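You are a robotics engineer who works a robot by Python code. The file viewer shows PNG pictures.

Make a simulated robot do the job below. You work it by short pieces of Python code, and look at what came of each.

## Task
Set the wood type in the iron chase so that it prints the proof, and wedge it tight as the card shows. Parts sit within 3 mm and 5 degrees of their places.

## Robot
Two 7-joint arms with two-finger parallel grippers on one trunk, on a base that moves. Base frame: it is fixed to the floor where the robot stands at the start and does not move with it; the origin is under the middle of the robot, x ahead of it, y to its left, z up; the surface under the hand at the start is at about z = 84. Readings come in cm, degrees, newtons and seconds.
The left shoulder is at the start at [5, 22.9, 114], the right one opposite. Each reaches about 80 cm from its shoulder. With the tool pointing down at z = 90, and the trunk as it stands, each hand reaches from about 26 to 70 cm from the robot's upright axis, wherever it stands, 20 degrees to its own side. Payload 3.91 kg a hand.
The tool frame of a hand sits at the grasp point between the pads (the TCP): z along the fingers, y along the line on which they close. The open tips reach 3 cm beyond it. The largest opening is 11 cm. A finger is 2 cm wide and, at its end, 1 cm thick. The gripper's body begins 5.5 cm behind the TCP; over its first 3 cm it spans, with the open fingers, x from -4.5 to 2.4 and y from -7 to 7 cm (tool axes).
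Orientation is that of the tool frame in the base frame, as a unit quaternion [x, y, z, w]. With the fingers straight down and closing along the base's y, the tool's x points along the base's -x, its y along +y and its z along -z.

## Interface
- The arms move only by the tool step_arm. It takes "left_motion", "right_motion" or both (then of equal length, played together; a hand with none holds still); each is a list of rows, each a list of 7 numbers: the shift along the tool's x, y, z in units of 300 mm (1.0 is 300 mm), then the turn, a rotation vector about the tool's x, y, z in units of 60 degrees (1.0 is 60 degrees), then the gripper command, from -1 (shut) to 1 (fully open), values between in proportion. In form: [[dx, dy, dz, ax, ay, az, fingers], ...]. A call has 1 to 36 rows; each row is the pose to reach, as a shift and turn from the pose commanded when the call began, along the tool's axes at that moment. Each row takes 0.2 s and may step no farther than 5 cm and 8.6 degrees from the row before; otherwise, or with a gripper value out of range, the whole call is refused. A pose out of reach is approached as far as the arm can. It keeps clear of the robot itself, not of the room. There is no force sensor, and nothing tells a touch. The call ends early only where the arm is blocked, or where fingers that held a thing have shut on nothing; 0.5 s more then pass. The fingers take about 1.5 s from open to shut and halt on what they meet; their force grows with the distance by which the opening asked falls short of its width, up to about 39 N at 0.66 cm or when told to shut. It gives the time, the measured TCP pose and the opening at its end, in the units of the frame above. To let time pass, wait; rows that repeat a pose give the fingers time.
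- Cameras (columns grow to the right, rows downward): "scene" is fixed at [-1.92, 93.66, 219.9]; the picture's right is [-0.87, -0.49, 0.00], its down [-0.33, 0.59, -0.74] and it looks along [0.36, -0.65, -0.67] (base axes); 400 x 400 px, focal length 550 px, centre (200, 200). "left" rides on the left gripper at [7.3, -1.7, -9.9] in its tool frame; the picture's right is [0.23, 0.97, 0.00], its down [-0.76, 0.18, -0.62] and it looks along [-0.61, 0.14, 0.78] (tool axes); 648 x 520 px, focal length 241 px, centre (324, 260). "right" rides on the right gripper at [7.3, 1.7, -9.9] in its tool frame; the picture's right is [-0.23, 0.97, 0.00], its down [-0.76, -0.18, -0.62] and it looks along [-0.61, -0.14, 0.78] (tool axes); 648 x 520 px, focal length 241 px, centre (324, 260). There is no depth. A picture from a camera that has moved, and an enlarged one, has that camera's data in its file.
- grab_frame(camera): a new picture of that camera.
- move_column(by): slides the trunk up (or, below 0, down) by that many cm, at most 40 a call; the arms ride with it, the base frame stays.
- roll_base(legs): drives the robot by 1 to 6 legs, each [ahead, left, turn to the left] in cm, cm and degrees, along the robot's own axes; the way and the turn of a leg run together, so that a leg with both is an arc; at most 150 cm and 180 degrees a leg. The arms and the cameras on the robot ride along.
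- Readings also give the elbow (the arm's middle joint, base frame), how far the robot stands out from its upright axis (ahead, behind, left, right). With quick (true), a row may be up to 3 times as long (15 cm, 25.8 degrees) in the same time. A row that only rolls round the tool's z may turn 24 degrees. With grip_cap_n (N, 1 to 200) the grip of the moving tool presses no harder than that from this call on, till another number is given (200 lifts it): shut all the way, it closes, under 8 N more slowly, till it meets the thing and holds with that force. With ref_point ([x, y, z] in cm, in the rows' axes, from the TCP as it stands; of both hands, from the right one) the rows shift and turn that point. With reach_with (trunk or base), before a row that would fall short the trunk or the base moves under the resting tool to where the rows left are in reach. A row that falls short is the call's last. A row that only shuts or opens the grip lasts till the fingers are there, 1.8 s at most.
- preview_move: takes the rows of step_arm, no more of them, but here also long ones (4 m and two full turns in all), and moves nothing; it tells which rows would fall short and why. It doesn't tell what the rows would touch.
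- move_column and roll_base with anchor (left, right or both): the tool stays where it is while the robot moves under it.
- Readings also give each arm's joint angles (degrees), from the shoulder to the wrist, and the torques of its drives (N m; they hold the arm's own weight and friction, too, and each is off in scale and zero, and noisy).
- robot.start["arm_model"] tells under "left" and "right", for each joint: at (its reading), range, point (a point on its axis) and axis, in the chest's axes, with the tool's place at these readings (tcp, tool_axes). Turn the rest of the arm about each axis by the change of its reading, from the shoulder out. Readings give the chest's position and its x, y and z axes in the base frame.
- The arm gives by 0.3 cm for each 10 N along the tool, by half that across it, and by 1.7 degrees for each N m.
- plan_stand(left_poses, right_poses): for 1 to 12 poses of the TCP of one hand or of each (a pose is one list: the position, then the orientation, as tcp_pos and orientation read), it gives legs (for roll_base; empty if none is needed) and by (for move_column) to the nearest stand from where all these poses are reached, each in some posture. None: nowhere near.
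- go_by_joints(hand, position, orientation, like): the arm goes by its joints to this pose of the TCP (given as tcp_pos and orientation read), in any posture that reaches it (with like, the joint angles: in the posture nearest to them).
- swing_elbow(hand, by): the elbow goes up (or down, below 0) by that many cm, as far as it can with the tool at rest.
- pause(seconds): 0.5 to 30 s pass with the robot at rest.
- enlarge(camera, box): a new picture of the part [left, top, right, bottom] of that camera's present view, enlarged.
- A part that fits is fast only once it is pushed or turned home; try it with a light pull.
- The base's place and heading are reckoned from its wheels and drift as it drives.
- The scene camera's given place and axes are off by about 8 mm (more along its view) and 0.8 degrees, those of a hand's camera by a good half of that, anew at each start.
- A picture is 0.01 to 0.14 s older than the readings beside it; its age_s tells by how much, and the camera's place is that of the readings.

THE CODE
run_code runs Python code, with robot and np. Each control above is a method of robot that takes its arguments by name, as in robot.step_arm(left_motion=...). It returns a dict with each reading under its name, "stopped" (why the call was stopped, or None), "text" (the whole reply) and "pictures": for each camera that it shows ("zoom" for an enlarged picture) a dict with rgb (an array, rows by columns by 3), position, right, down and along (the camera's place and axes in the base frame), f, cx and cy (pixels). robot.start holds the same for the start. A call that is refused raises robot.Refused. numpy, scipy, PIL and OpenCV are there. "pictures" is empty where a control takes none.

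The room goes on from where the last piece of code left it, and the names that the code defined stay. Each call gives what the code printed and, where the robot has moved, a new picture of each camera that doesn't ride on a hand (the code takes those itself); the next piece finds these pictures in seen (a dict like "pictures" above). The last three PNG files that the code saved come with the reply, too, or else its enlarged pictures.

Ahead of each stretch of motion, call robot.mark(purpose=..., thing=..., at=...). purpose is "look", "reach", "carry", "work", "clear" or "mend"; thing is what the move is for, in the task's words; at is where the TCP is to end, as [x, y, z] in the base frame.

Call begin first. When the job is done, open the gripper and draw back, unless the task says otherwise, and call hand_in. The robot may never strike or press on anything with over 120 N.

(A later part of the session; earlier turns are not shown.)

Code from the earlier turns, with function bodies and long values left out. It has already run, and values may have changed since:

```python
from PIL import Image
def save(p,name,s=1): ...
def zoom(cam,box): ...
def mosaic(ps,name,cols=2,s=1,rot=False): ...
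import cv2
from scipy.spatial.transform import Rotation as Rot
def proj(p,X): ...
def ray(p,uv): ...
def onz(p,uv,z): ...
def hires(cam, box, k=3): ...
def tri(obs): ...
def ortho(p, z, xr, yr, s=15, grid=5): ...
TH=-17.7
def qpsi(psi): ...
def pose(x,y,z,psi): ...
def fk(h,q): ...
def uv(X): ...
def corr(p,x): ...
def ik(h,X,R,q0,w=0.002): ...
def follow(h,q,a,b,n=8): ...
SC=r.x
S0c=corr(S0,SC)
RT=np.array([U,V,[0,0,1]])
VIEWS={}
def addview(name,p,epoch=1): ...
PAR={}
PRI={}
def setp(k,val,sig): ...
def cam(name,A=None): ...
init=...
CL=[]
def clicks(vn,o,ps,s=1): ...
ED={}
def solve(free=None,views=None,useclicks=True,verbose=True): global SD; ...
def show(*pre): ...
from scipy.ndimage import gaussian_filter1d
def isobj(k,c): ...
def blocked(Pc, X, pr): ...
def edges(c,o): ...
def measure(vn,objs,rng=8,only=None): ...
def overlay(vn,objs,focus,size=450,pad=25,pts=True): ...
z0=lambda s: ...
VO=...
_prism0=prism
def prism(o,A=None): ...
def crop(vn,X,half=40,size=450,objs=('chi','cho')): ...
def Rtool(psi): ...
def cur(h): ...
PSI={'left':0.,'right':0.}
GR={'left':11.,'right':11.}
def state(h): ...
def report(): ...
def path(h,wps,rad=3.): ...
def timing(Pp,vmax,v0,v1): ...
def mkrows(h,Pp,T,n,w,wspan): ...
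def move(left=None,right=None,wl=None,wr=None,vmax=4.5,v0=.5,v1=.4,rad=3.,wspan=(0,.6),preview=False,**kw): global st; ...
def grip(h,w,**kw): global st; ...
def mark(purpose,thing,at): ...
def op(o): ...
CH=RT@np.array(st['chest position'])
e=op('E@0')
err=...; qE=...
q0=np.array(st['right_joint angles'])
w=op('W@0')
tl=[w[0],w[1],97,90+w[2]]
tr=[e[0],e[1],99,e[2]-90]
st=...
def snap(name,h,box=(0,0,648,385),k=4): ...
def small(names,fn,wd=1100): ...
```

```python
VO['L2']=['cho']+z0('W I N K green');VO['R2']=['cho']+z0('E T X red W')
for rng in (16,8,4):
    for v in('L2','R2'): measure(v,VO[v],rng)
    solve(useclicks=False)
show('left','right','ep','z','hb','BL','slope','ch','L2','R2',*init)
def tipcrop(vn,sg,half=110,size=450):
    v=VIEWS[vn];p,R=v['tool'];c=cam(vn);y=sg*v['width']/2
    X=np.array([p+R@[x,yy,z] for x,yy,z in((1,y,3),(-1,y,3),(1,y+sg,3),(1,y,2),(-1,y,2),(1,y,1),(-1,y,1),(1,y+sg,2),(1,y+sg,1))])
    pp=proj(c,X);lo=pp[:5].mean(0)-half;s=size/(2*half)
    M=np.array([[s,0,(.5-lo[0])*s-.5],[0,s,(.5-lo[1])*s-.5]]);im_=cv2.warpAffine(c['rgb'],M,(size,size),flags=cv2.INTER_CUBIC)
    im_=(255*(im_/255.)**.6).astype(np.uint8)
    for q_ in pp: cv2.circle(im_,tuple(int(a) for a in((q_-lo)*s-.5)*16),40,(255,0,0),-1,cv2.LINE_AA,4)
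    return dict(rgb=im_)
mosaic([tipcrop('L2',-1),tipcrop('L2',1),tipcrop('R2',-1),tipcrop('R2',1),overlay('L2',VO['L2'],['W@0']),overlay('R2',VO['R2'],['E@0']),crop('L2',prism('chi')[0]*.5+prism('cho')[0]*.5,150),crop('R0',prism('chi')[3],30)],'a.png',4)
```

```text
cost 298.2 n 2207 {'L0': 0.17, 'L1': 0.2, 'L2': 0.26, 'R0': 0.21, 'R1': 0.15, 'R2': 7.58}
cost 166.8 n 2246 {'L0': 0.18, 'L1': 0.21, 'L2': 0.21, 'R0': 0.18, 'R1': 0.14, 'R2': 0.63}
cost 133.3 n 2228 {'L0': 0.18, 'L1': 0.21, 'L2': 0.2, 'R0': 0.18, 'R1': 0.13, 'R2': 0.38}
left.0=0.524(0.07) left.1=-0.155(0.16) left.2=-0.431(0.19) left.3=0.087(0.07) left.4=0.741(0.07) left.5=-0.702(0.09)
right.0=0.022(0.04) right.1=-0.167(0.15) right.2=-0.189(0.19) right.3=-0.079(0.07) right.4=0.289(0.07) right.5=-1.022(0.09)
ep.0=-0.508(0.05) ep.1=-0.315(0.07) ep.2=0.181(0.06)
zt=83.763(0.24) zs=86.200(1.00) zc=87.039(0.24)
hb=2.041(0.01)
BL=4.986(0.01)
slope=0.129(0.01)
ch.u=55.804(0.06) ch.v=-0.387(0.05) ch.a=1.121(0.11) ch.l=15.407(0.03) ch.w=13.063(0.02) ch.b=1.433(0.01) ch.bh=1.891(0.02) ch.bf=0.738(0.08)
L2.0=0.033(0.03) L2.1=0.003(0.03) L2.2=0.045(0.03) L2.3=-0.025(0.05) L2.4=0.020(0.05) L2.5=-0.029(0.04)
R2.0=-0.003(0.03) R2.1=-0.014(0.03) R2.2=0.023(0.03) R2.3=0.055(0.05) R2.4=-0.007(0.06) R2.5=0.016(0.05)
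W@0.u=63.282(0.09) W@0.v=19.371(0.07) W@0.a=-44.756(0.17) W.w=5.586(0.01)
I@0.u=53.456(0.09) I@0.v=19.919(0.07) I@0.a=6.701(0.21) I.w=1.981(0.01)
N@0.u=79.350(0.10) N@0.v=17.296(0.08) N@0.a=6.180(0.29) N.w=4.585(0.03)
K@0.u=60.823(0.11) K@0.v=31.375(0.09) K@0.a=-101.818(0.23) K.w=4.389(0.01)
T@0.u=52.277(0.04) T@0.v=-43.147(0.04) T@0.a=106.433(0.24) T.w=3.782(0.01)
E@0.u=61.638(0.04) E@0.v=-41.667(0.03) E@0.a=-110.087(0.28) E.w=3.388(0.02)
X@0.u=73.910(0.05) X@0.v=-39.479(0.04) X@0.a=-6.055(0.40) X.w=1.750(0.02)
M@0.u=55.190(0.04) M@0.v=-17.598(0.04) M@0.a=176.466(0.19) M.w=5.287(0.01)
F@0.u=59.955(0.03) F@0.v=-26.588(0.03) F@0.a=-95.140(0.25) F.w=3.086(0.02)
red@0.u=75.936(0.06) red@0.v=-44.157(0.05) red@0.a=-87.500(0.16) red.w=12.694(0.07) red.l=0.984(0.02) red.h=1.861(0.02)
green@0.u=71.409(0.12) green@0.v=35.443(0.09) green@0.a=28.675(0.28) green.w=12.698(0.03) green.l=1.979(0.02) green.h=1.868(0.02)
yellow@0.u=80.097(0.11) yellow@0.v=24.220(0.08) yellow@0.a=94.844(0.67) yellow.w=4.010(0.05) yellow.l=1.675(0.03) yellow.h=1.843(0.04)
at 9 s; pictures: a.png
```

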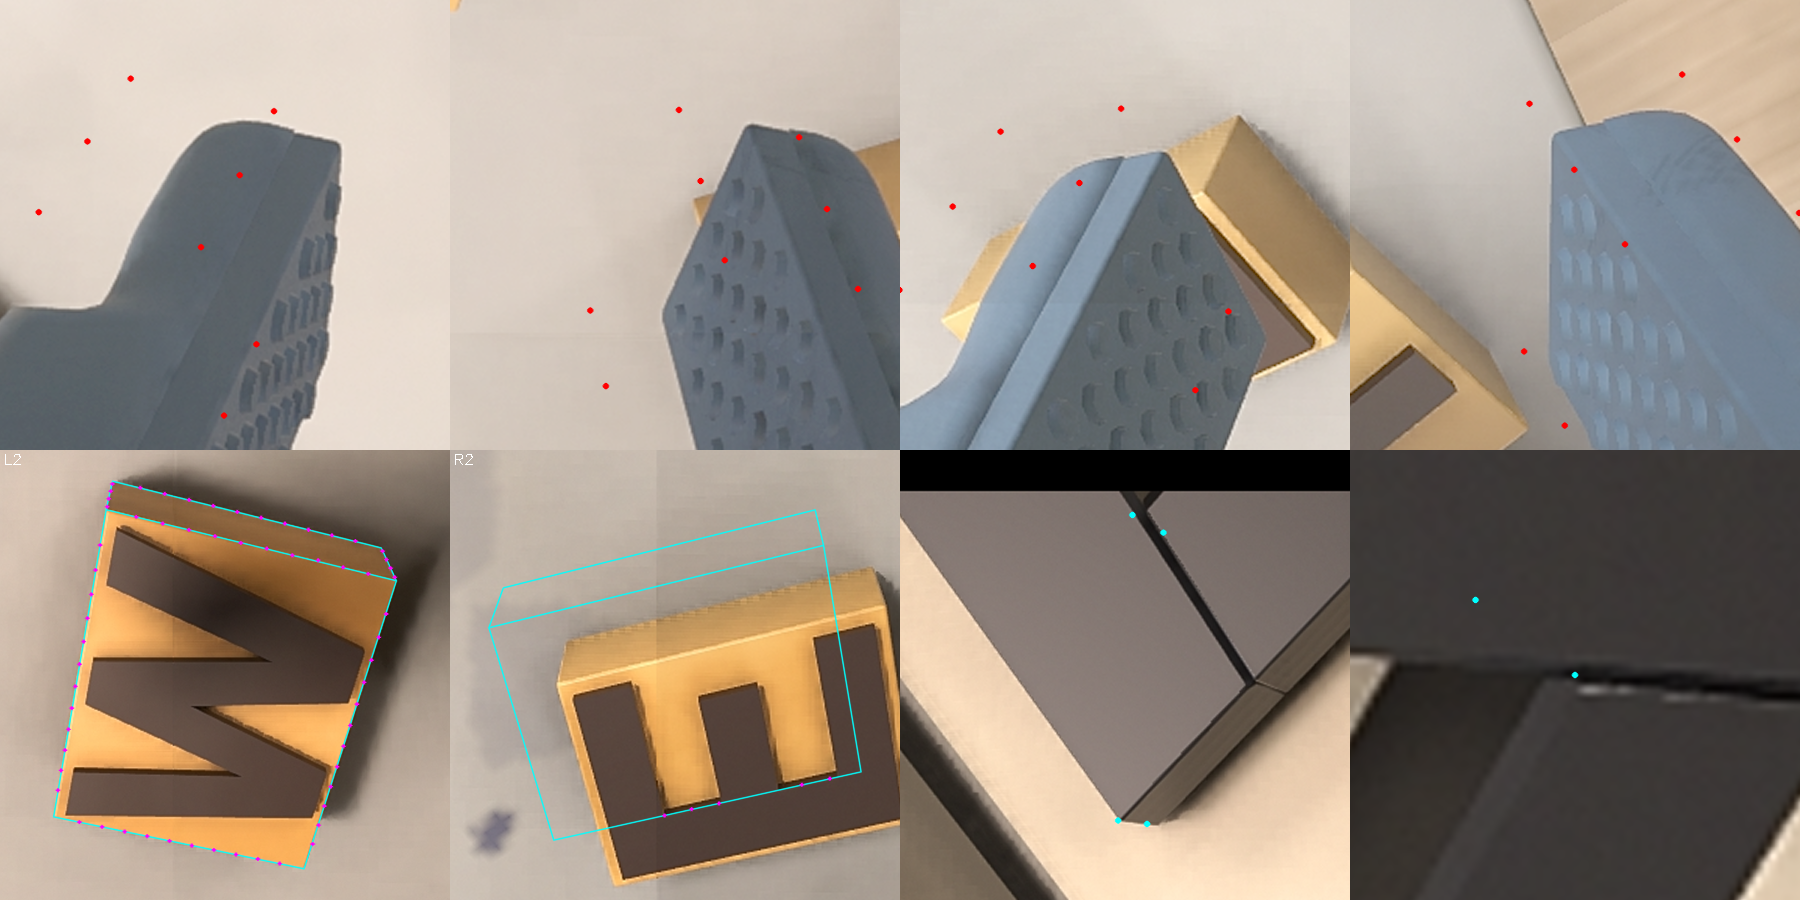

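```python
TIPS=[]
def tipclick(vn,sg,sx,q_,half=110,size=450):
    v=VIEWS[vn];p,R=v['tool'];c=cam(vn);y=sg*v['width']/2
    X=np.array([p+R@[x,yy,z] for x,yy,z in((1,y,3),(-1,y,3),(1,y+sg,3),(1,y,2),(-1,y,2))])
    lo=proj(c,X).mean(0)-half;TIPS.append((vn,sg,sx,lo+np.array(q_)/(size/(2*half))))
for a in(('L2',-1,1,(341,143)),('L2',1,1,(300,123)),('L2',1,-1,(213,316)),('R2',-1,1,(266,150)),('R2',-1,-1,(366,342)),('R2',1,1,(202,134))): tipclick(*a)
setp('tip.x',.9,.15);setp('tip.y',0,.1);setp('tip.z',3,.08)
def solve(free=None,views=None,useclicks=False,verbose=True,robust=True):
    keys=[k for k in PAR if free is None or free(k)]
    cl=[c for c in CL if useclicks and (views is None or c[0] in views)]
    ed={k:e for k,e in ED.items() if (views is None or k[0] in views) and len(e)}
    tp=[t for t in TIPS if views is None or t[0] in views]
    m=np.array([PRI[k][0] for k in keys]);sg=np.array([PRI[k][1] for k in keys])
    blocks=[('c',c[0],c[1],c) for c in cl]+[('e',k[0],k[1],e) for k,e in ed.items()]+[('t',t[0],None,t) for t in tp]
    def ev(A,idx):
        C={};O={};out=[]
        for b in idx:
            ty,vn,o,e=blocks[b]
            if vn not in C: C[vn]=cam(vn,A)
            if o and o not in O: O[o]=prism(o,A)
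            c=C[vn]
            if ty=='c': out.append((proj(c,O[o][e[2]])-e[3])/3)
            elif ty=='t':
                v=VIEWS[vn];p,R=toolpose(vn,A)
                out.append((proj(c,p+R@[e[2]*A['tip.x'],e[1]*(v['width']/2+A['tip.y']),A['tip.z']])-e[3])/2.)
            else:
                X=O[o]-c['position'];n=np.cross(X[e[:,0].astype(int)],X[e[:,1].astype(int)])@np.array([c['right'],c['down'],c['along']]).T
                out.append((n[:,0]*(e[:,2]-c['cx'])+n[:,1]*(e[:,3]-c['cy'])+n[:,2]*c['f'])/np.hypot(n[:,0],n[:,1])/1.5)
        return out
    def dep(k):
        pre=k.split('.')[0];out=[]
        for b,(ty,vn,o,e) in enumerate(blocks):
            if pre==vn or pre==VIEWS[vn]['cam'] or(pre=='ep' and VIEWS[vn]['epoch']==0) or(pre=='tip' and ty=='t') or(o and(pre==o or pre==o.split('@')[0] or(pre=='ch' and o[:2]=='ch') or '.' not in k)): out.append(b)
        return out
    D=[dep(k) for k in keys];allb=range(len(blocks))
    for it in range(12):
        r0=ev(PAR,allb);off=np.r_[0,np.cumsum([len(a) for a in r0])];r=np.concatenate(r0)
        if it%3==0:
            J=np.zeros((len(r),len(keys)))
            for j,k in enumerate(keys):
                A=dict(PAR);A[k]+=1e-4
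                for b,a in zip(D[j],ev(A,D[j])): J[off[b]:off[b+1],j]=(a-r0[b])/1e-4
        wt=1/(1+r*r) if robust else np.ones(len(r));x=np.array([PAR[k] for k in keys])
        H=J.T@(J*wt[:,None])+np.diag(1/sg**2);dx=-np.linalg.solve(H,J.T@(wt*r)+(x-m)/sg**2)
        PAR.update(zip(keys,map(float,x+dx)))
    SD.update(zip(keys,np.sqrt(np.diag(np.linalg.inv(H)))))
    if verbose:
        print('cost',round(float(np.log1p(r*r).sum()/2),1),'prior',round(float((((x-m)/sg)**2).sum()/2),1),'n',len(r),{v:round(1.5*float(np.median(np.abs(np.concatenate([a for b,a in zip(blocks,r0) if b[1]==v])))),2) for v in list(dict.fromkeys(b[1] for b in blocks if b[0]!='t'))[-6:]})
def toolpose(vn,A=None):
    A=A or PAR;p,R=VIEWS[vn]['tool'];n=np.array([A[f'{vn}.{i}'] for i in range(6)])
    return p+n[:3],R
def clicks(vn,o,ps,s=1,o0=(0,0)):
    pr=proj(cam(vn),prism(o)[:4]);ps=(np.array(ps,float)-o0)*s
    off=(ps.mean(0)-pr.mean(0)) if len(ps)==4 else 0
    for p in ps: CL.append((vn,o,int(np.argmin(np.linalg.norm(pr+off-p,axis=1))),p))
clicks('R2','E@0',[(608,1115),(714,1090),(723,1155),(626,1174)],2,(0,770));clicks('R2','X@0',[(370,824),(403,794),(499,957),(470,974)],2,(0,770));clicks('R2','T@0',[(723,1259),(790,1206),(830,1242),(767,1295)],2,(0,770))
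for k in [k for k in ED if k[0]=='R2']: del ED[k]
setp('ch.bf',1.42,.03)
solve(useclicks=True,robust=False)
for rng in (6,4):
    for v in VO: measure(v,VO[v],rng)
    solve()
show('left','right','tip','ep','z','hb','BL','slope','ch','L2','R2',*init)
mosaic([tipcrop('L2',1),tipcrop('R2',-1),overlay('L2',VO['L2'],['W@0']),overlay('R2',VO['R2'],['E@0'])],'a.png',4)
```

```text
cost 168.3 prior 19.1 n 2297 {'L1': 0.3, 'R1': 0.3, 'R0': 0.3, 'L0': 0.26, 'R2': 1.64, 'L2': 0.24}
cost 159.1 prior 14.3 n 2330 {'L0': 0.18, 'R0': 0.2, 'L1': 0.23, 'R1': 0.19, 'L2': 0.21, 'R2': 0.24}
cost 124.4 prior 13.6 n 2324 {'L0': 0.17, 'R0': 0.19, 'L1': 0.21, 'R1': 0.17, 'L2': 0.19, 'R2': 0.22}
left.0=0.186(0.03) left.1=-0.178(0.06) left.2=-0.713(0.09) left.3=0.079(0.06) left.4=0.244(0.06) left.5=-0.051(0.06)
right.0=-0.219(0.03) right.1=-0.323(0.05) right.2=-0.612(0.08) right.3=0.029(0.06) right.4=-0.181(0.06) right.5=-0.378(0.06)
tip.x=0.973(0.02) tip.y=0.190(0.04) tip.z=3.026(0.08)
ep.0=-0.380(0.05) ep.1=-0.002(0.06) ep.2=0.159(0.05)
zt=84.009(0.10) zs=86.200(1.00) zc=87.285(0.10)
hb=2.039(0.01)
BL=4.980(0.01)
slope=0.128(0.01)
ch.u=55.777(0.03) ch.v=-0.688(0.04) ch.a=0.281(0.08) ch.l=15.385(0.02) ch.w=13.047(0.02) ch.b=1.433(0.01) ch.bh=1.889(0.02) ch.bf=1.420(0.03)
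L2.0=0.009(0.03) L2.1=-0.018(0.03) L2.2=0.065(0.02) L2.3=-0.040(0.05) L2.4=0.017(0.05) L2.5=-0.044(0.04)
R2.0=0.012(0.03) R2.1=-0.012(0.03) R2.2=0.019(0.03) R2.3=-0.005(0.04) R2.4=-0.009(0.05) R2.5=0.033(0.04)
W@0.u=63.535(0.05) W@0.v=18.941(0.05) W@0.a=-45.589(0.15) W.w=5.582(0.01)
I@0.u=53.726(0.05) I@0.v=19.631(0.05) I@0.a=5.865(0.19) I.w=1.979(0.01)
N@0.u=79.557(0.06) N@0.v=16.636(0.05) N@0.a=5.356(0.27) N.w=4.584(0.02)
K@0.u=61.253(0.06) K@0.v=30.969(0.06) K@0.a=-102.681(0.21) K.w=4.386(0.01)
T@0.u=51.639(0.03) T@0.v=-43.349(0.03) T@0.a=105.629(0.20) T.w=3.777(0.01)
E@0.u=61.006(0.03) E@0.v=-41.999(0.03) E@0.a=-110.828(0.20) E.w=3.379(0.01)
X@0.u=73.281(0.03) X@0.v=-39.976(0.03) X@0.a=-5.999(0.20) X.w=1.773(0.01)
M@0.u=54.915(0.03) M@0.v=-17.870(0.03) M@0.a=175.624(0.17) M.w=5.284(0.01)
F@0.u=59.541(0.03) F@0.v=-26.918(0.03) F@0.a=-95.962(0.23) F.w=3.080(0.01)
red@0.u=75.223(0.05) red@0.v=-44.687(0.04) red@0.a=-88.315(0.13) red.w=12.648(0.06) red.l=0.992(0.01) red.h=1.858(0.02)
green@0.u=71.891(0.07) green@0.v=34.884(0.07) green@0.a=27.816(0.27) green.w=12.692(0.03) green.l=1.979(0.02) green.h=1.865(0.02)
yellow@0.u=80.407(0.07) yellow@0.v=23.543(0.06) yellow@0.a=93.997(0.66) yellow.w=4.008(0.05) yellow.l=1.675(0.03) yellow.h=1.840(0.04)
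at 9 s; pictures: a.png
```

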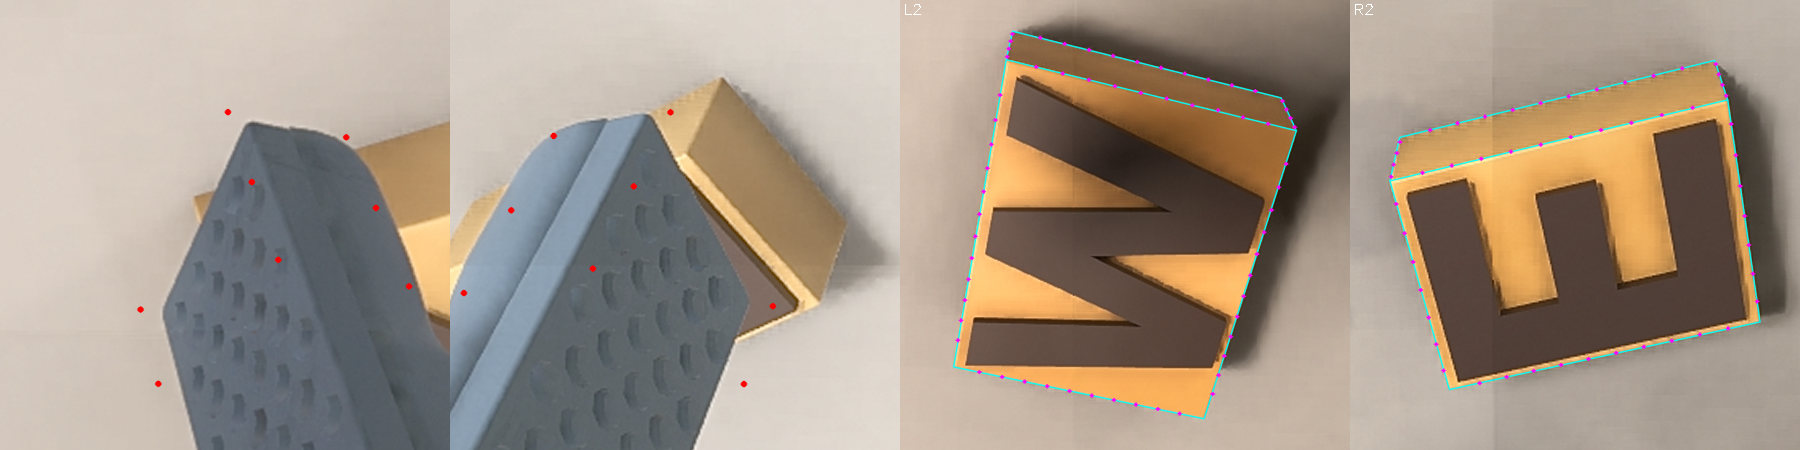

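```python
GH=1.35
w=op('W@0');tl=[w[0],w[1],PAR['zt']+GH+3,90+w[2]]
mark('reach','wood type W',tl);move(left=[[w[0],w[1],92,tl[3]],tl],rad=2)
report();print(tl)
snap('L3','left');VO['L3']=z0('W I K');
for rng in (14,6,4):
    measure('L3',VO['L3'],rng);solve()
show('left','tip','z','L3','W')
print(toolpose('L3')[0])
mosaic([overlay('L3',VO['L3'],['W@0'],600,150)],'a.png',1)
```

```text
left [63.7  18.87 88.25 44.52] tilt [-0.04 -0.16] w 7.52 q [  94.   49. -107.  104.  -91.   75.  -80.]
right [  61.6   -41.79   98.99 -200.98] tilt [0.01 0.23] w 11.0 q [ 86.  72. -78. 102. -89.  98.  51.]
t 10.4 stopped None chest z 113.88
[np.float64(63.53549340023762), np.float64(18.941122140247746), 88.35929547001419, np.float64(44.41123791330837)]
cost 139.8 prior 16.2 n 2445 {'R0': 0.19, 'L1': 0.21, 'R1': 0.17, 'L2': 0.19, 'R2': 0.24, 'L3': 0.41}
cost 134.6 prior 16.3 n 2445 {'R0': 0.19, 'L1': 0.21, 'R1': 0.17, 'L2': 0.2, 'R2': 0.24, 'L3': 0.38}
cost 134.7 prior 16.4 n 2447 {'R0': 0.19, 'L1': 0.21, 'R1': 0.17, 'L2': 0.2, 'R2': 0.24, 'L3': 0.4}
left.0=0.197(0.03) left.1=-0.159(0.06) left.2=-0.703(0.08) left.3=0.094(0.06) left.4=0.246(0.06) left.5=-0.077(0.05)
tip.x=0.973(0.02) tip.y=0.195(0.04) tip.z=3.025(0.08)
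zt=83.986(0.10) zs=86.200(1.00) zc=87.261(0.10)
L3.0=0.022(0.03) L3.1=0.026(0.03) L3.2=0.054(0.02) L3.3=0.026(0.05) L3.4=-0.049(0.05) L3.5=0.020(0.04)
W@0.u=63.515(0.04) W@0.v=18.946(0.04) W@0.a=-45.629(0.11) W.w=5.576(0.01)
[63.721 18.896 88.304]
at 10 s; pictures: scene, a.png
```

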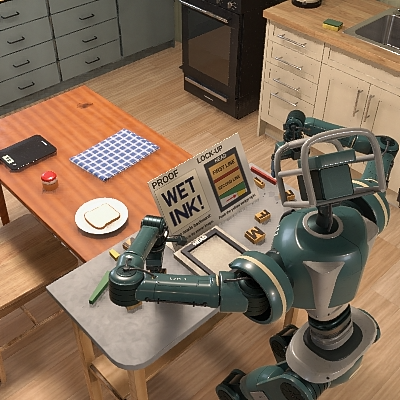

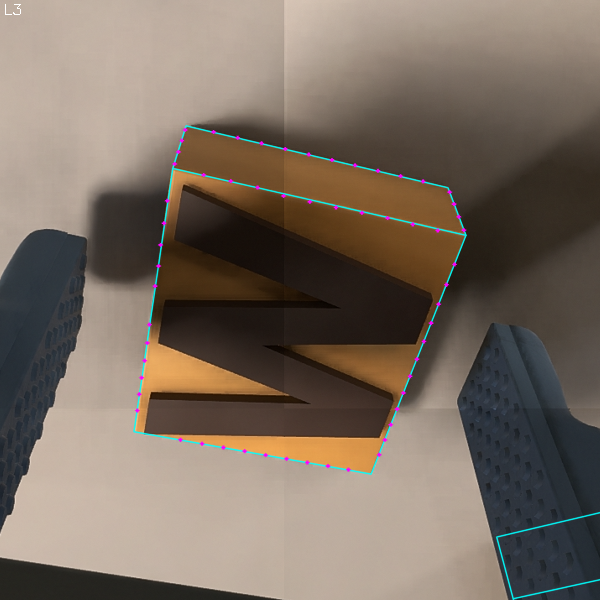

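```python
grip('left',0,grip_cap_n=18);report()
GZ={};GZ['W']=state('left')[2]-PAR['zt']
def chp(du,dv):
    a=np.radians(PAR['ch.a']);return np.array([PAR['ch.u']+du*np.cos(a)-dv*np.sin(a),PAR['ch.v']+du*np.sin(a)+dv*np.cos(a)])
if 4.5<st['left_width']<5.2:
    s=state('left');t_=chp(PAR['ch.l']/2-.15-2.5-.4,-PAR['ch.w']/2+2.8+.4);ps=90+PAR['ch.a']
    tl=[*t_,PAR['zc']+.8+GZ['W'],ps]
    mark('carry','wood type W',tl)
    move(left=[[s[0],s[1],95,s[3]],[*t_,96,ps],tl],rad=3)
    report();print(tl)
    snap('L4','left');small(['L4'],'a.png',1500)
```

```text
left [63.68 18.84 88.26 44.52] tilt [0.29 0.18] w 4.92 q [  94.   49. -108.  105.  -91.   75.  -79.]
right [  61.6   -41.79   98.99 -200.98] tilt [0.01 0.23] w 11.0 q [ 86.  72. -78. 102. -89.  98.  51.]
t 12.4 stopped None chest z 113.88
time_s: 14.2
left_tcp_pos: [62.34, -9.72, 95.59]
left_orientation: [-0.385, 0.923, 0.001, -0.001]
left_width: 3.34
left_joint angles: [100.9, 36.3, -102.5, 105.7, -83.1, 82.0, -48.9]
left_joint torques: [17.99, -0.86, 4.53, -0.64, -0.1, -0.07, -0.03]
left_elbow: [58.01, 19.84, 118.62]
right_tcp_pos: [45.98, -58.54, 98.98]
right_orientation: [0.943, -0.331, 0.0, -0.002]
right_width: 11.0
right_joint angles: [85.6, 72.1, -77.5, 102.1, -89.4, 98.4, 50.9]
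right_joint torques: [8.34, 1.3, 6.13, 0.0, -0.01, 0.01, -0.02]
right_elbow: [16.67, -63.03, 113.56]
left joints allow a turn about the tool's z of: [120.0, -220.0]
trunk travel left (down, up): [-36.0, 14.3]
robot x, y, heading: [16.58, -8.38, -17.9]
stands out: [52.0, 29.5, 46.0, 58.1]
chest position: [16.82, -8.52, 113.91]
chest axes: [[0.9519, -0.3064, 0.0], [0.3064, 0.9519, 0.0002], [-0.0001, -0.0002, 1.0]]
stopped in row 6 (left hand): the held thing left the tool; the commanded pose is now the measured one
left [62.34  9.69 95.59 62.98] tilt [-0.16  0.01] w 3.34 q [ 101.   36. -102.  106.  -83.   82.  -49.]
right [  61.6   -41.79   98.98 -200.98] tilt [0.01 0.23] w 11.0 q [ 86.  72. -78. 102. -89.  98.  51.]
t 14.2 stopped stopped in row 6 (left hand): the held thing left the tool; the commanded pose is now the measured one chest z 113.91
[np.float64(60.42481103955452), np.float64(-3.9874780324143178), np.float64(92.33493603210113), 90.29671011955647]
at 15 s; pictures: scene, a.png
```

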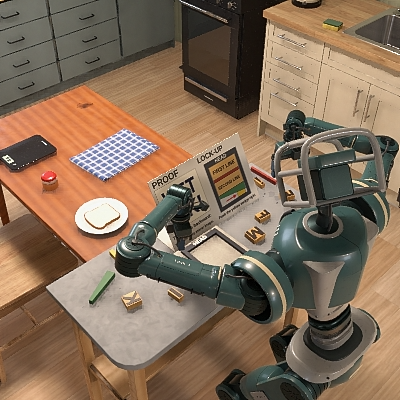

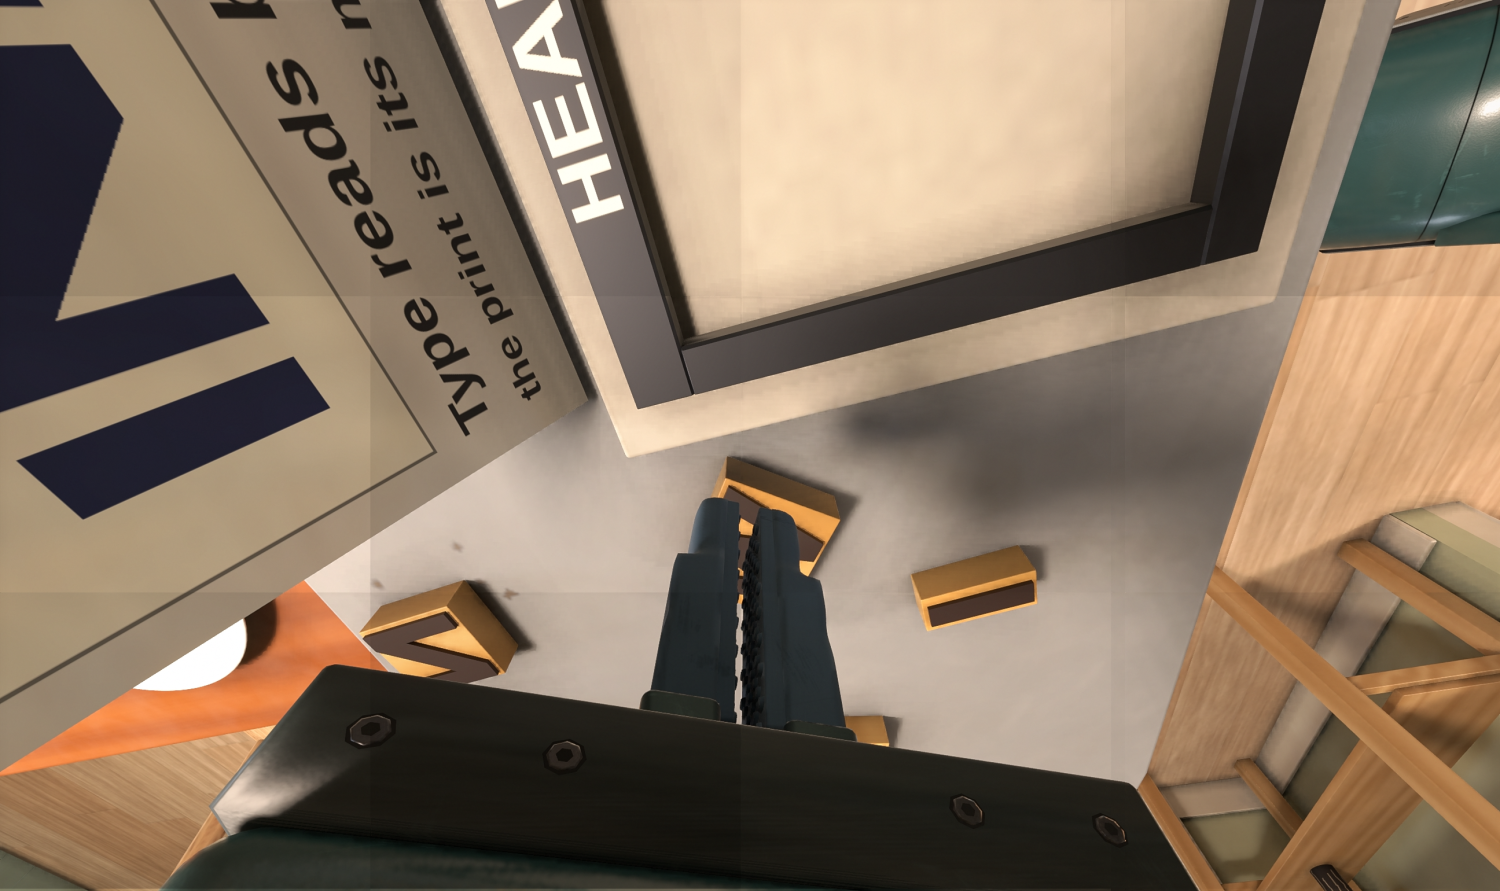

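```python
S1=corr(hires('scene',[100,215,230,320],6),SC)
def ortho_t(c,z,ur,vr,s=30,grid=2): return dict(rgb=ortho(c,z,ur,vr,s,grid))
def totable(p):
    q=dict(p)
    Rz=cv2.Rodrigues(np.array([0,0,np.radians(PAR['ep.2'])]))[0]
    for k in('position','right','down','along'): q[k]=RT@p[k]
    return q
mosaic([ortho_t(totable(S0c),86.2,(55,72),(9,26),35),ortho_t(totable(S1),86.2,(55,72),(9,26),35),ortho_t(cam('L4'),86.03,(55,72),(9,26),35)],'a.png',3)
Image.fromarray((255*(VIEWS['L4']['rgb'][750:1300,1050:1550]/255.)**.6).astype(np.uint8)).resize((750,825)).save('b.png')
```

```text
at 15 s; pictures: a.png, b.png
```

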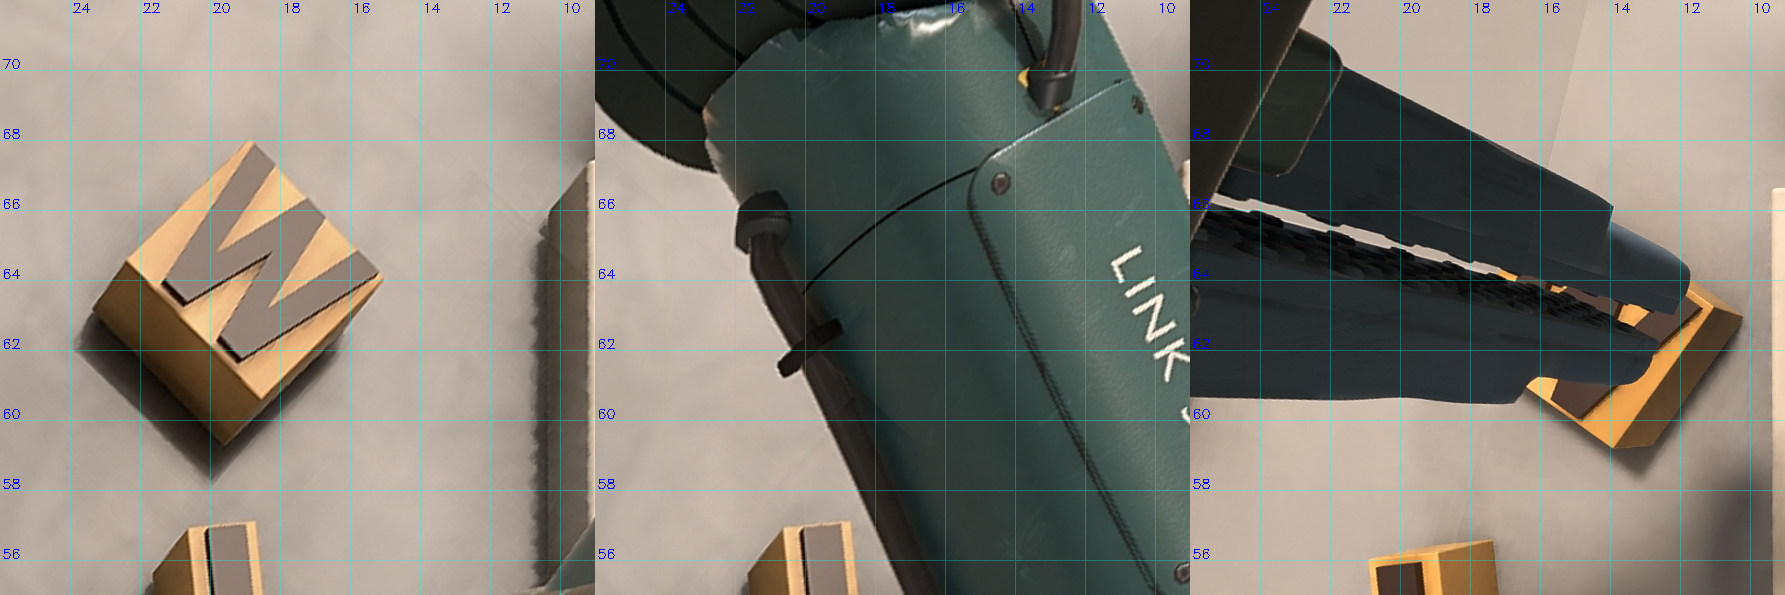

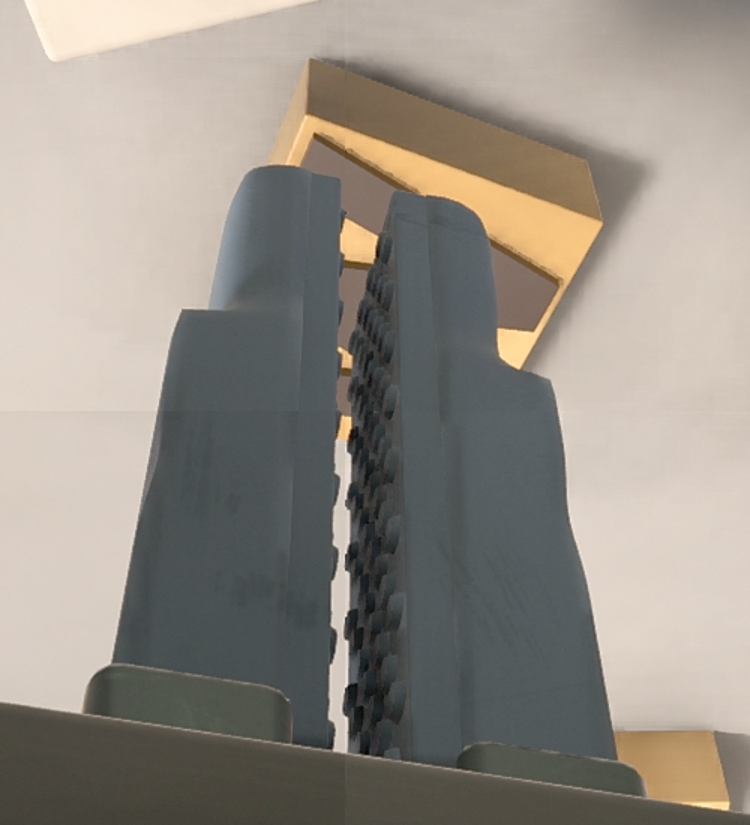

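```python
def newstate(o,u,v,a,z=None,sz=.02):
    setp(o+'.u',u,1);setp(o+'.v',v,1);setp(o+'.a',a,5)
    if z is not None: setp(o+'.z',z,sz)
newstate('W@1',62.9,14.8,-36,PAR['zt'])
VO['L4']=['cho','W@1']+z0('I N')
for rng in (14,8,4):
    measure('L4',VO['L4'],rng);solve()
show('left','z','L4','W@1','ch')
def bright(d,g=.55): return dict(rgb=(255*(d['rgb']/255.)**g).astype(np.uint8))
ci=prism('chi')
mosaic([overlay('L4',VO['L4'],['W@1'],600),bright(crop('L4',ci[3],50,600)),bright(crop('L4',ci[0],50,600))],'a.png',3)
lo3=proj(cam('L4'),ci[3])-50;lo0=proj(cam('L4'),ci[0])-50;print(cam('L4')['position'],ci[[0,3]])
```

```text
cost 165.2 prior 18.2 n 2614 {'L1': 0.21, 'R1': 0.17, 'L2': 0.2, 'R2': 0.21, 'L3': 0.43, 'L4': 0.2}
cost 157.5 prior 18.2 n 2613 {'L1': 0.2, 'R1': 0.17, 'L2': 0.2, 'R2': 0.21, 'L3': 0.42, 'L4': 0.18}
cost 138.5 prior 18.1 n 2613 {'L1': 0.19, 'R1': 0.17, 'L2': 0.2, 'R2': 0.21, 'L3': 0.4, 'L4': 0.14}
left.0=0.180(0.03) left.1=-0.191(0.04) left.2=-0.714(0.05) left.3=0.061(0.05) left.4=0.259(0.05) left.5=-0.091(0.05)
zt=83.985(0.06) zs=86.200(1.00) zc=87.263(0.06)
L4.0=0.037(0.02) L4.1=-0.022(0.02) L4.2=-0.008(0.02) L4.3=0.012(0.05) L4.4=-0.019(0.04) L4.5=0.004(0.03)
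W@1.u=62.875(0.04) W@1.v=14.694(0.04) W@1.a=-35.488(0.35) W@1.z=83.988(0.02)
ch.u=55.749(0.03) ch.v=-0.695(0.03) ch.a=0.313(0.07) ch.l=15.387(0.02) ch.w=13.051(0.02) ch.b=1.435(0.01) ch.bh=1.890(0.02) ch.bf=1.432(0.02)
[ 60.155   1.8   105.842] [[63.406  5.873 87.263]
 [48.02   5.789 87.263]]
at 15 s; pictures: a.png
```

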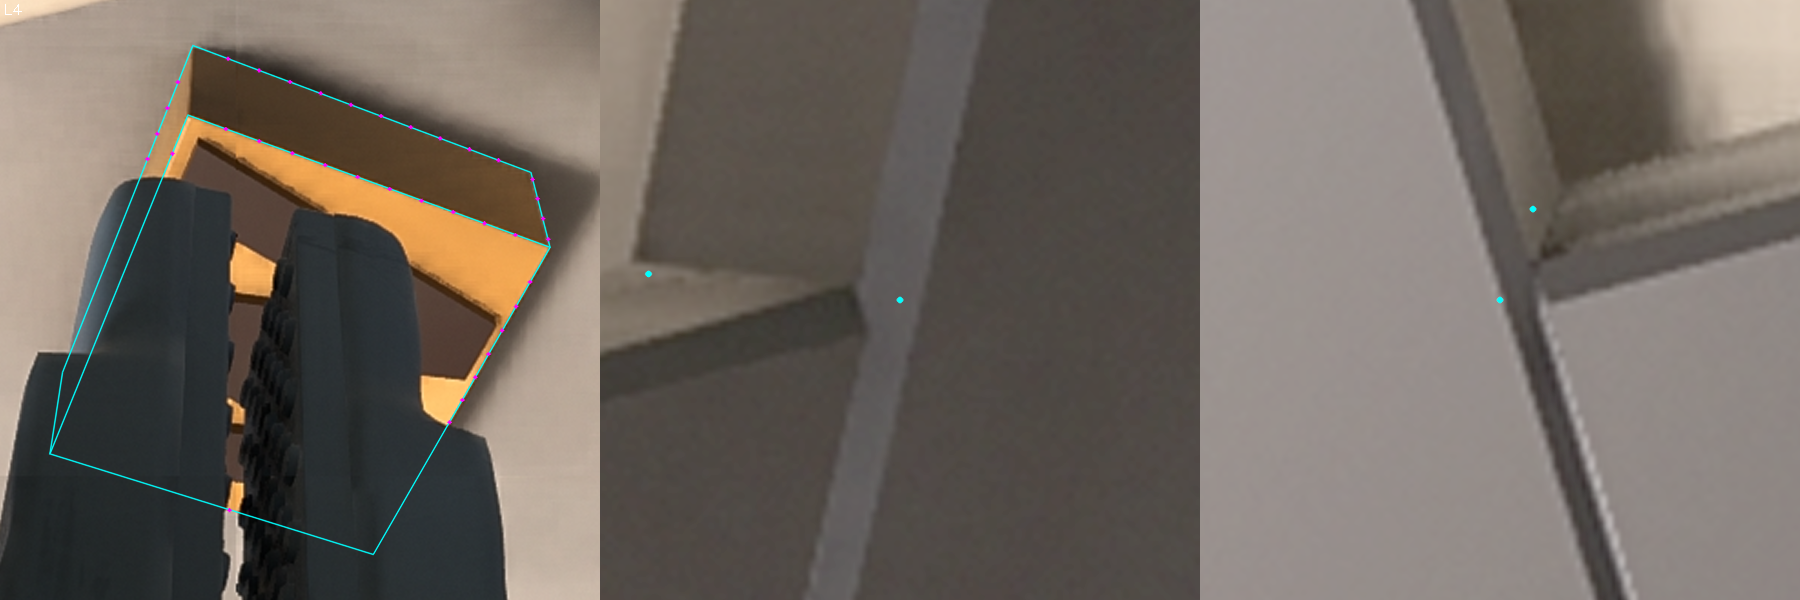

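```python
c4=cam('L4');zc=PAR['zc']
for lo,bot,top,c1,c2 in((lo3,(35,260),(257,285),(325,295),(265,335)),(lo0,(365,198),(335,258),(300,285),(345,303))):
    f_=lambda q_,z:onz(c4,lo+np.array(q_)/6,z)
    print('chamfer top',f_(c1,zc),f_(c2,zc));print('wall top',f_(top,zc-.1),f_(top,zc-.15),f_(top,zc-.2));print('bottom',f_(bot,zc-1.0),f_(bot,zc-1.1),f_(bot,zc-1.2))
st=robot.pause(seconds=0.5);print(st['left_width'])
VIEWS['L4']['width']=st['left_width']
for sg,q_ in((-1,(341,177)),(1,(395,191))):
    d_=ray(c4,np.array([1050,750])+np.array(q_)/1.5);p,R=toolpose('L4');o_=R.T@(c4['position']-p);d_=R.T@d_
    print(sg,o_+d_*(.973-o_[0])/d_[0])
# the same corners with the fully open left hand
cc=dict(cam('L2'))
for q_ in((571,490),(1011,583)):
    d_=ray(cc,np.array(q_)*1.62);p,R=toolpose('L2');o_=R.T@(cc['position']-p);d_=R.T@d_
    print(o_+d_*(.973-o_[0])/d_[0])
```

```text
chamfer top [47.959  5.792 87.263] [48.089  5.849 87.263]
wall top [48.073  5.748 87.163] [48.041  5.759 87.113] [48.009  5.769 87.063]
bottom [48.102  5.733 86.263] [48.041  5.753 86.163] [47.979  5.773 86.063]
chamfer top [63.393  5.832 87.263] [63.277  5.913 87.263]
wall top [63.284  5.806 87.163] [63.292  5.816 87.113] [63.301  5.827 87.063]
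bottom [63.288  5.852 86.263] [63.304  5.873 86.163] [63.32   5.893 86.063]
0.03
-1 [ 0.973 -0.173  3.04 ]
1 [0.973 0.399 2.988]
[ 0.973 -5.507  3.033]
[0.973 5.888 3.081]
at 16 s; pictures: scene
```

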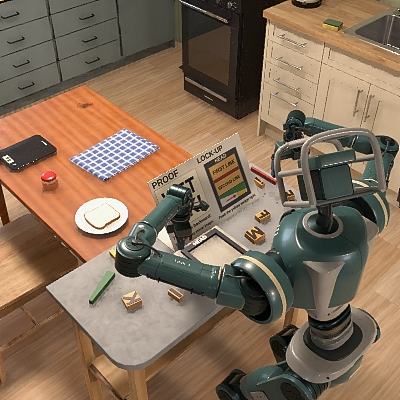

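```python
for sg,q_ in((-1,(341,177)),(1,(395,191))): TIPS.append(('L4',sg,1,np.array([1050,750])+np.array(q_)/1.5))
setp('zs',PAR['zc']-1.08,.08)
GH=.4
w=op('W@1');tl=[w[0],w[1],PAR['zt']+GH+3+.1,90+w[2]]
mark('mend','wood type W',tl);move(left=[[w[0],w[1],94.5,tl[3]],[w[0],w[1],91,tl[3]]],wl=7,wspan=(0,.1),rad=2,vmax=1.6)
report()
snap('L5','left');VO['L5']=['cho','W@1']+z0('I')
for rng in (14,6,4):
    measure('L5',VO['L5'],rng);solve()
show('left','tip','z','L5','W@1')
w=op('W@1');tl=[w[0],w[1],PAR['zt']+GH+3,90+w[2]]
if st['left_width']>6.7:
    move(left=[tl]);report();print(np.round(tl,2))
    grip('left',0,grip_cap_n=200);report();GZ['W']=state('left')[2]-PAR['zt']
    g1=zoom('left',[243,140,405,270]);mosaic([bright(g1,.7)],'a.png',1)
```

```text
left [62.88 14.87 91.04 54.64] tilt [ 0.07 -0.09] w 7.03 q [  96.   44. -105.  106.  -89.   78.  -63.]
right [  61.6   -41.79   98.99 -200.98] tilt [0.01 0.23] w 11.0 q [ 86.  72. -78. 102. -89.  98.  51.]
t 17.7 stopped None chest z 113.91
cost 146.5 prior 21.6 n 2727 {'R1': 0.17, 'L2': 0.2, 'R2': 0.22, 'L3': 0.4, 'L4': 0.14, 'L5': 0.19}
cost 146.8 prior 21.5 n 2728 {'R1': 0.17, 'L2': 0.2, 'R2': 0.22, 'L3': 0.39, 'L4': 0.14, 'L5': 0.23}
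cost 145.9 prior 21.6 n 2731 {'R1': 0.17, 'L2': 0.21, 'R2': 0.22, 'L3': 0.39, 'L4': 0.14, 'L5': 0.22}
left.0=0.171(0.02) left.1=-0.185(0.03) left.2=-0.712(0.03) left.3=0.053(0.05) left.4=0.253(0.05) left.5=-0.069(0.04)
tip.x=0.970(0.02) tip.y=0.178(0.02) tip.z=3.030(0.05)
zt=83.984(0.03) zs=86.183(0.08) zc=87.264(0.03)
L5.0=-0.045(0.02) L5.1=0.042(0.02) L5.2=0.034(0.02) L5.3=0.037(0.05) L5.4=0.044(0.05) L5.5=0.054(0.04)
W@1.u=62.905(0.03) W@1.v=14.681(0.03) W@1.a=-35.557(0.15) W@1.z=83.986(0.02)
left [62.77 14.64 87.14 54.79] tilt [-0.09 -0.07] w 7.03 q [  92.   43. -107.  105.  -93.   75.  -63.]
right [  61.6   -41.78   98.99 -200.98] tilt [0.01 0.23] w 11.0 q [ 86.  72. -78. 102. -89.  98.  51.]
t 18.9 stopped None chest z 113.91
[62.9  14.68 87.38 54.44]
left [62.81 14.62 87.15 54.17] tilt [ 0.07 -0.09] w 4.89 q [  92.   43. -106.  105.  -93.   75.  -63.]
right [  61.6   -41.78   98.99 -200.98] tilt [0.01 0.23] w 11.0 q [ 86.  72. -78. 102. -89.  98.  51.]
t 20.0 stopped None chest z 113.91
at 20 s; pictures: scene, a.png
```

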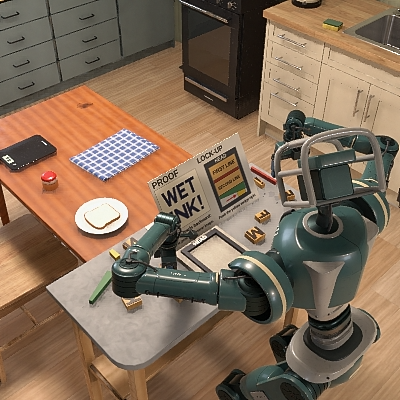

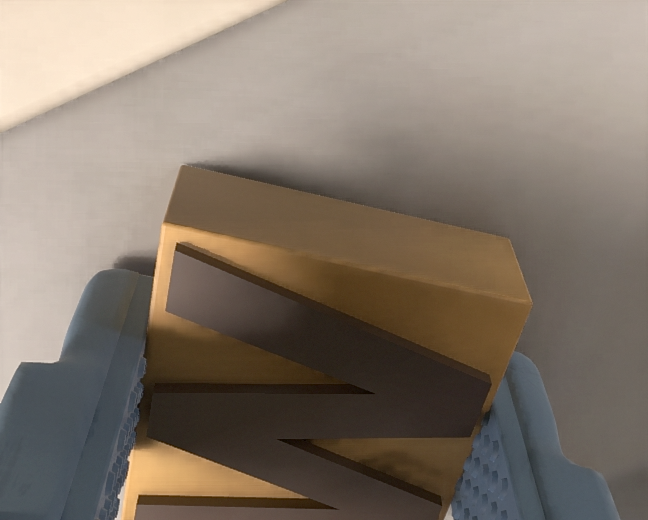

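```python
s=state('left');tl=[s[0],s[1],s[2]+4.5,s[3]]
mark('carry','wood type W',tl);move(left=[tl],vmax=2);report()
g2=zoom('left',[243,140,405,270])
mosaic([bright(g1,.7),bright(g2,.7)],'a.png',2)
```

```text
left [62.86 14.62 91.73 54.32] tilt [-0.39  0.14] w 4.89 q [  97.   43. -105.  106.  -88.   79.  -64.]
right [  61.6   -41.78   98.98 -200.98] tilt [0.01 0.23] w 11.0 q [ 86.  72. -77. 102. -89.  98.  51.]
t 21.2 stopped None chest z 113.93
at 21 s; pictures: scene, a.png
```

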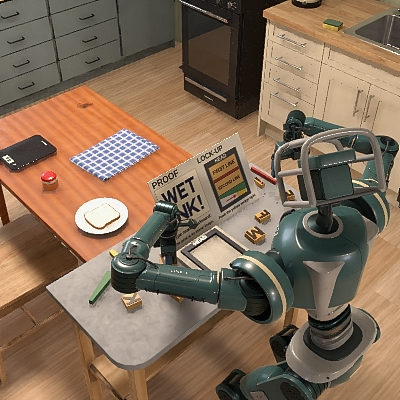

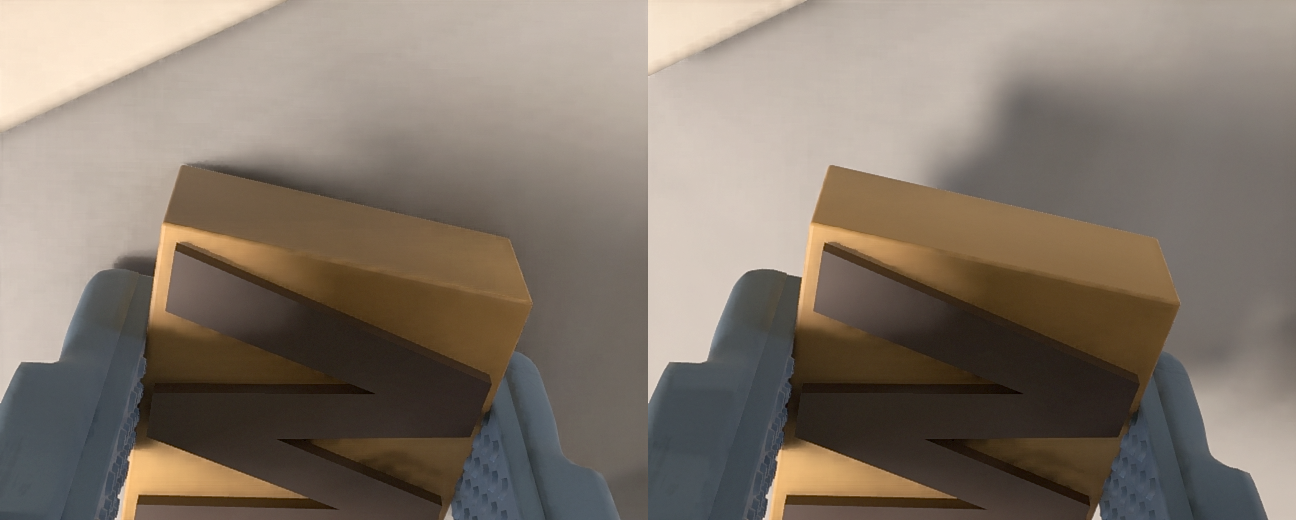

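```python
U1=58.8;ps=90.28
tl=[U1,-4.0,91.2,ps]
mark('carry','wood type W',[U1,-4.4,89.35]);move(left=[[61.8,9.5,94,64],[U1,-4.0,94,ps],tl],rad=3);report()
def held(vn,k,h,a_off,objs,sz=.15):
    # fit the held piece in a new view
    v=snap(vn,h);s=state(h);o=f'{k}@{vn}'
    newstate(o,s[0],s[1],s[3]+a_off,s[2]-GZ[k],sz);VO[vn]=objs+[o]
    return o
def fit(vn,rngs=(16,8,4),full=True):
    for rng in rngs:
        measure(vn,VO[vn],rng);solve(verbose=rng==rngs[-1])
o=held('L6','W','left',-90,['cho','chi']);fit('L6')
show('z','ch','L6',o)
mosaic([bright(overlay('L6',VO['L6'],['cho',o],1000),.75)],'a.png',1)
```

```text
left [58.99 -4.21 91.18 90.29] tilt [0.11 0.35] w 4.89 q [  96.   13. -103.   98.  -86.   78.   -5.]
right [  61.6   -41.78   98.99 -200.98] tilt [0.01 0.23] w 11.0 q [ 86.  72. -77. 102. -89.  98.  51.]
t 23.5 stopped None chest z 113.87
cost 154.7 prior 32.6 n 2806 {'L2': 0.19, 'R2': 0.22, 'L3': 0.42, 'L4': 0.17, 'L5': 0.24, 'L6': 0.32}
zt=84.003(0.03) zs=86.183(0.08) zc=87.282(0.03)
ch.u=55.736(0.02) ch.v=-0.736(0.03) ch.a=0.273(0.06) ch.l=15.374(0.02) ch.w=13.032(0.02) ch.b=1.436(0.01) ch.bh=1.886(0.02) ch.bf=1.420(0.02)
L6.0=0.096(0.02) L6.1=-0.051(0.02) L6.2=0.017(0.02) L6.3=-0.065(0.05) L6.4=-0.077(0.05) L6.5=-0.035(0.05)
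W@L6.u=58.968(0.02) W@L6.v=-4.060(0.03) W@L6.a=0.317(0.17) W@L6.z=87.841(0.04)
at 23 s; pictures: scene, a.png
```

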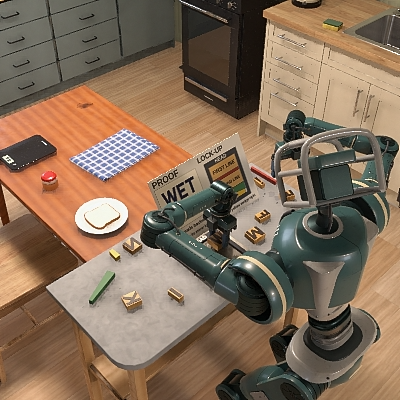

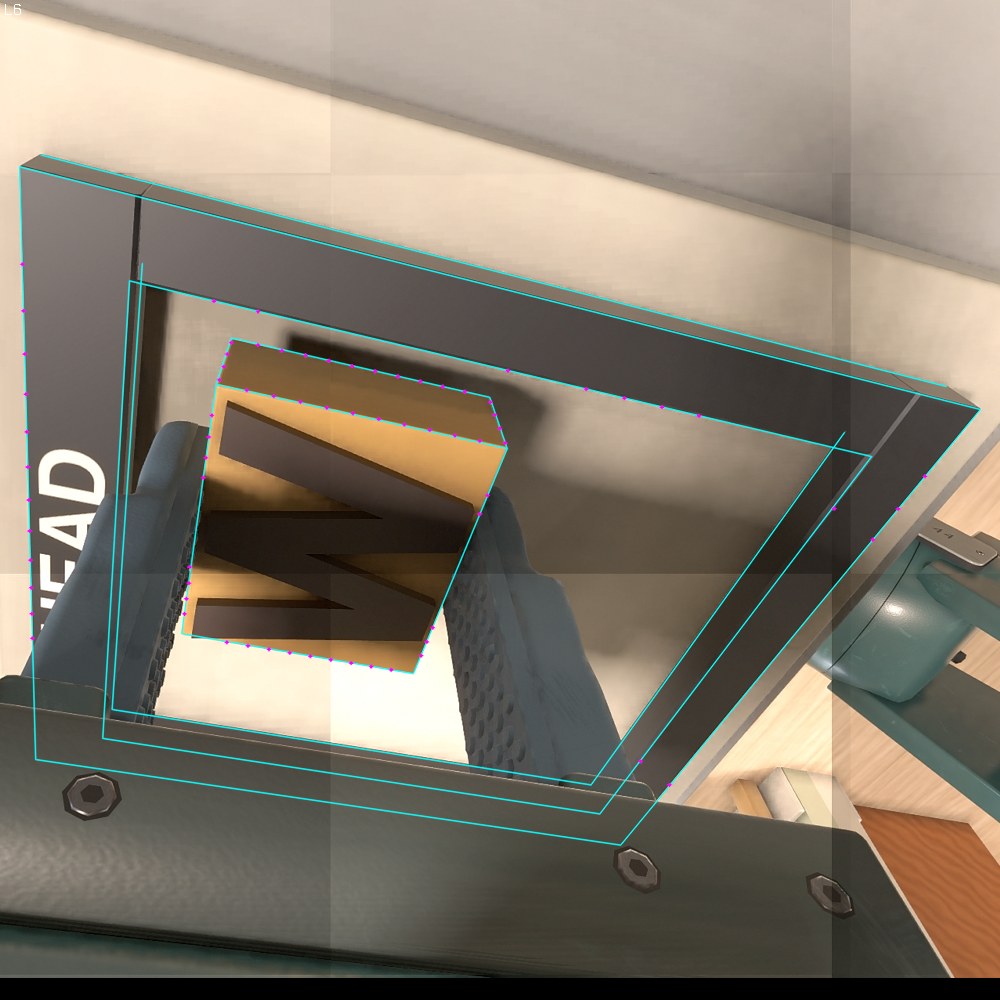

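```python
for k in PRI:
    if k.split('.')[0] in VIEWS: PRI[k]=(0.,.06 if int(k[-1])<3 else .1)
_addview=addview
def addview(name,p,epoch=1):
    v=_addview(name,p,epoch)
    for i in range(6): setp(f'{name}.{i}',0,.06 if i<3 else .1)
    return v
s=state('left')
tl=[s[0]-.15,s[1]-.38,89.33,ps]
move(left=[[s[0]-.15,s[1],89.7,ps],tl],vmax=.8,v1=.2,rad=.3);report();print(st['left_joint torques'])
o=held('L7','W','left',-90,['cho','chi']);fit('L7')
show('z','ch','L7',o)
mosaic([bright(overlay('L7',VO['L7'],[o],800,200,False),.75)],'a.png',1)
```

```text
left [58.77 -4.43 89.48 90.29] tilt [ 0.25 -0.04] w 4.89 q [  94.   12. -104.   98.  -88.   76.   -4.]
right [  61.6   -41.77   99.   -200.98] tilt [0.12 0.11] w 11.0 q [ 86.  72. -77. 102. -89.  98.  51.]
t 24.4 stopped None chest z 113.88
[17.58, -1.03, 4.17, 0.65, 0.04, -0.26, 0.06]
cost 151.8 prior 21.5 n 2867 {'R2': 0.22, 'L3': 0.37, 'L4': 0.14, 'L5': 0.23, 'L6': 0.25, 'L7': 0.17}
zt=84.012(0.03) zs=86.183(0.08) zc=87.290(0.03)
ch.u=55.743(0.03) ch.v=-0.733(0.03) ch.a=0.273(0.07) ch.l=15.376(0.02) ch.w=13.029(0.02) ch.b=1.433(0.01) ch.bh=1.886(0.01) ch.bf=1.408(0.02)
L7.0=0.020(0.04) L7.1=-0.057(0.03) L7.2=-0.041(0.03) L7.3=-0.053(0.08) L7.4=-0.024(0.09) L7.5=-0.016(0.07)
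W@L7.u=58.815(0.03) W@L7.v=-4.390(0.04) W@L7.a=0.305(0.18) W@L7.z=86.189(0.04)
at 24 s; pictures: scene, a.png
```

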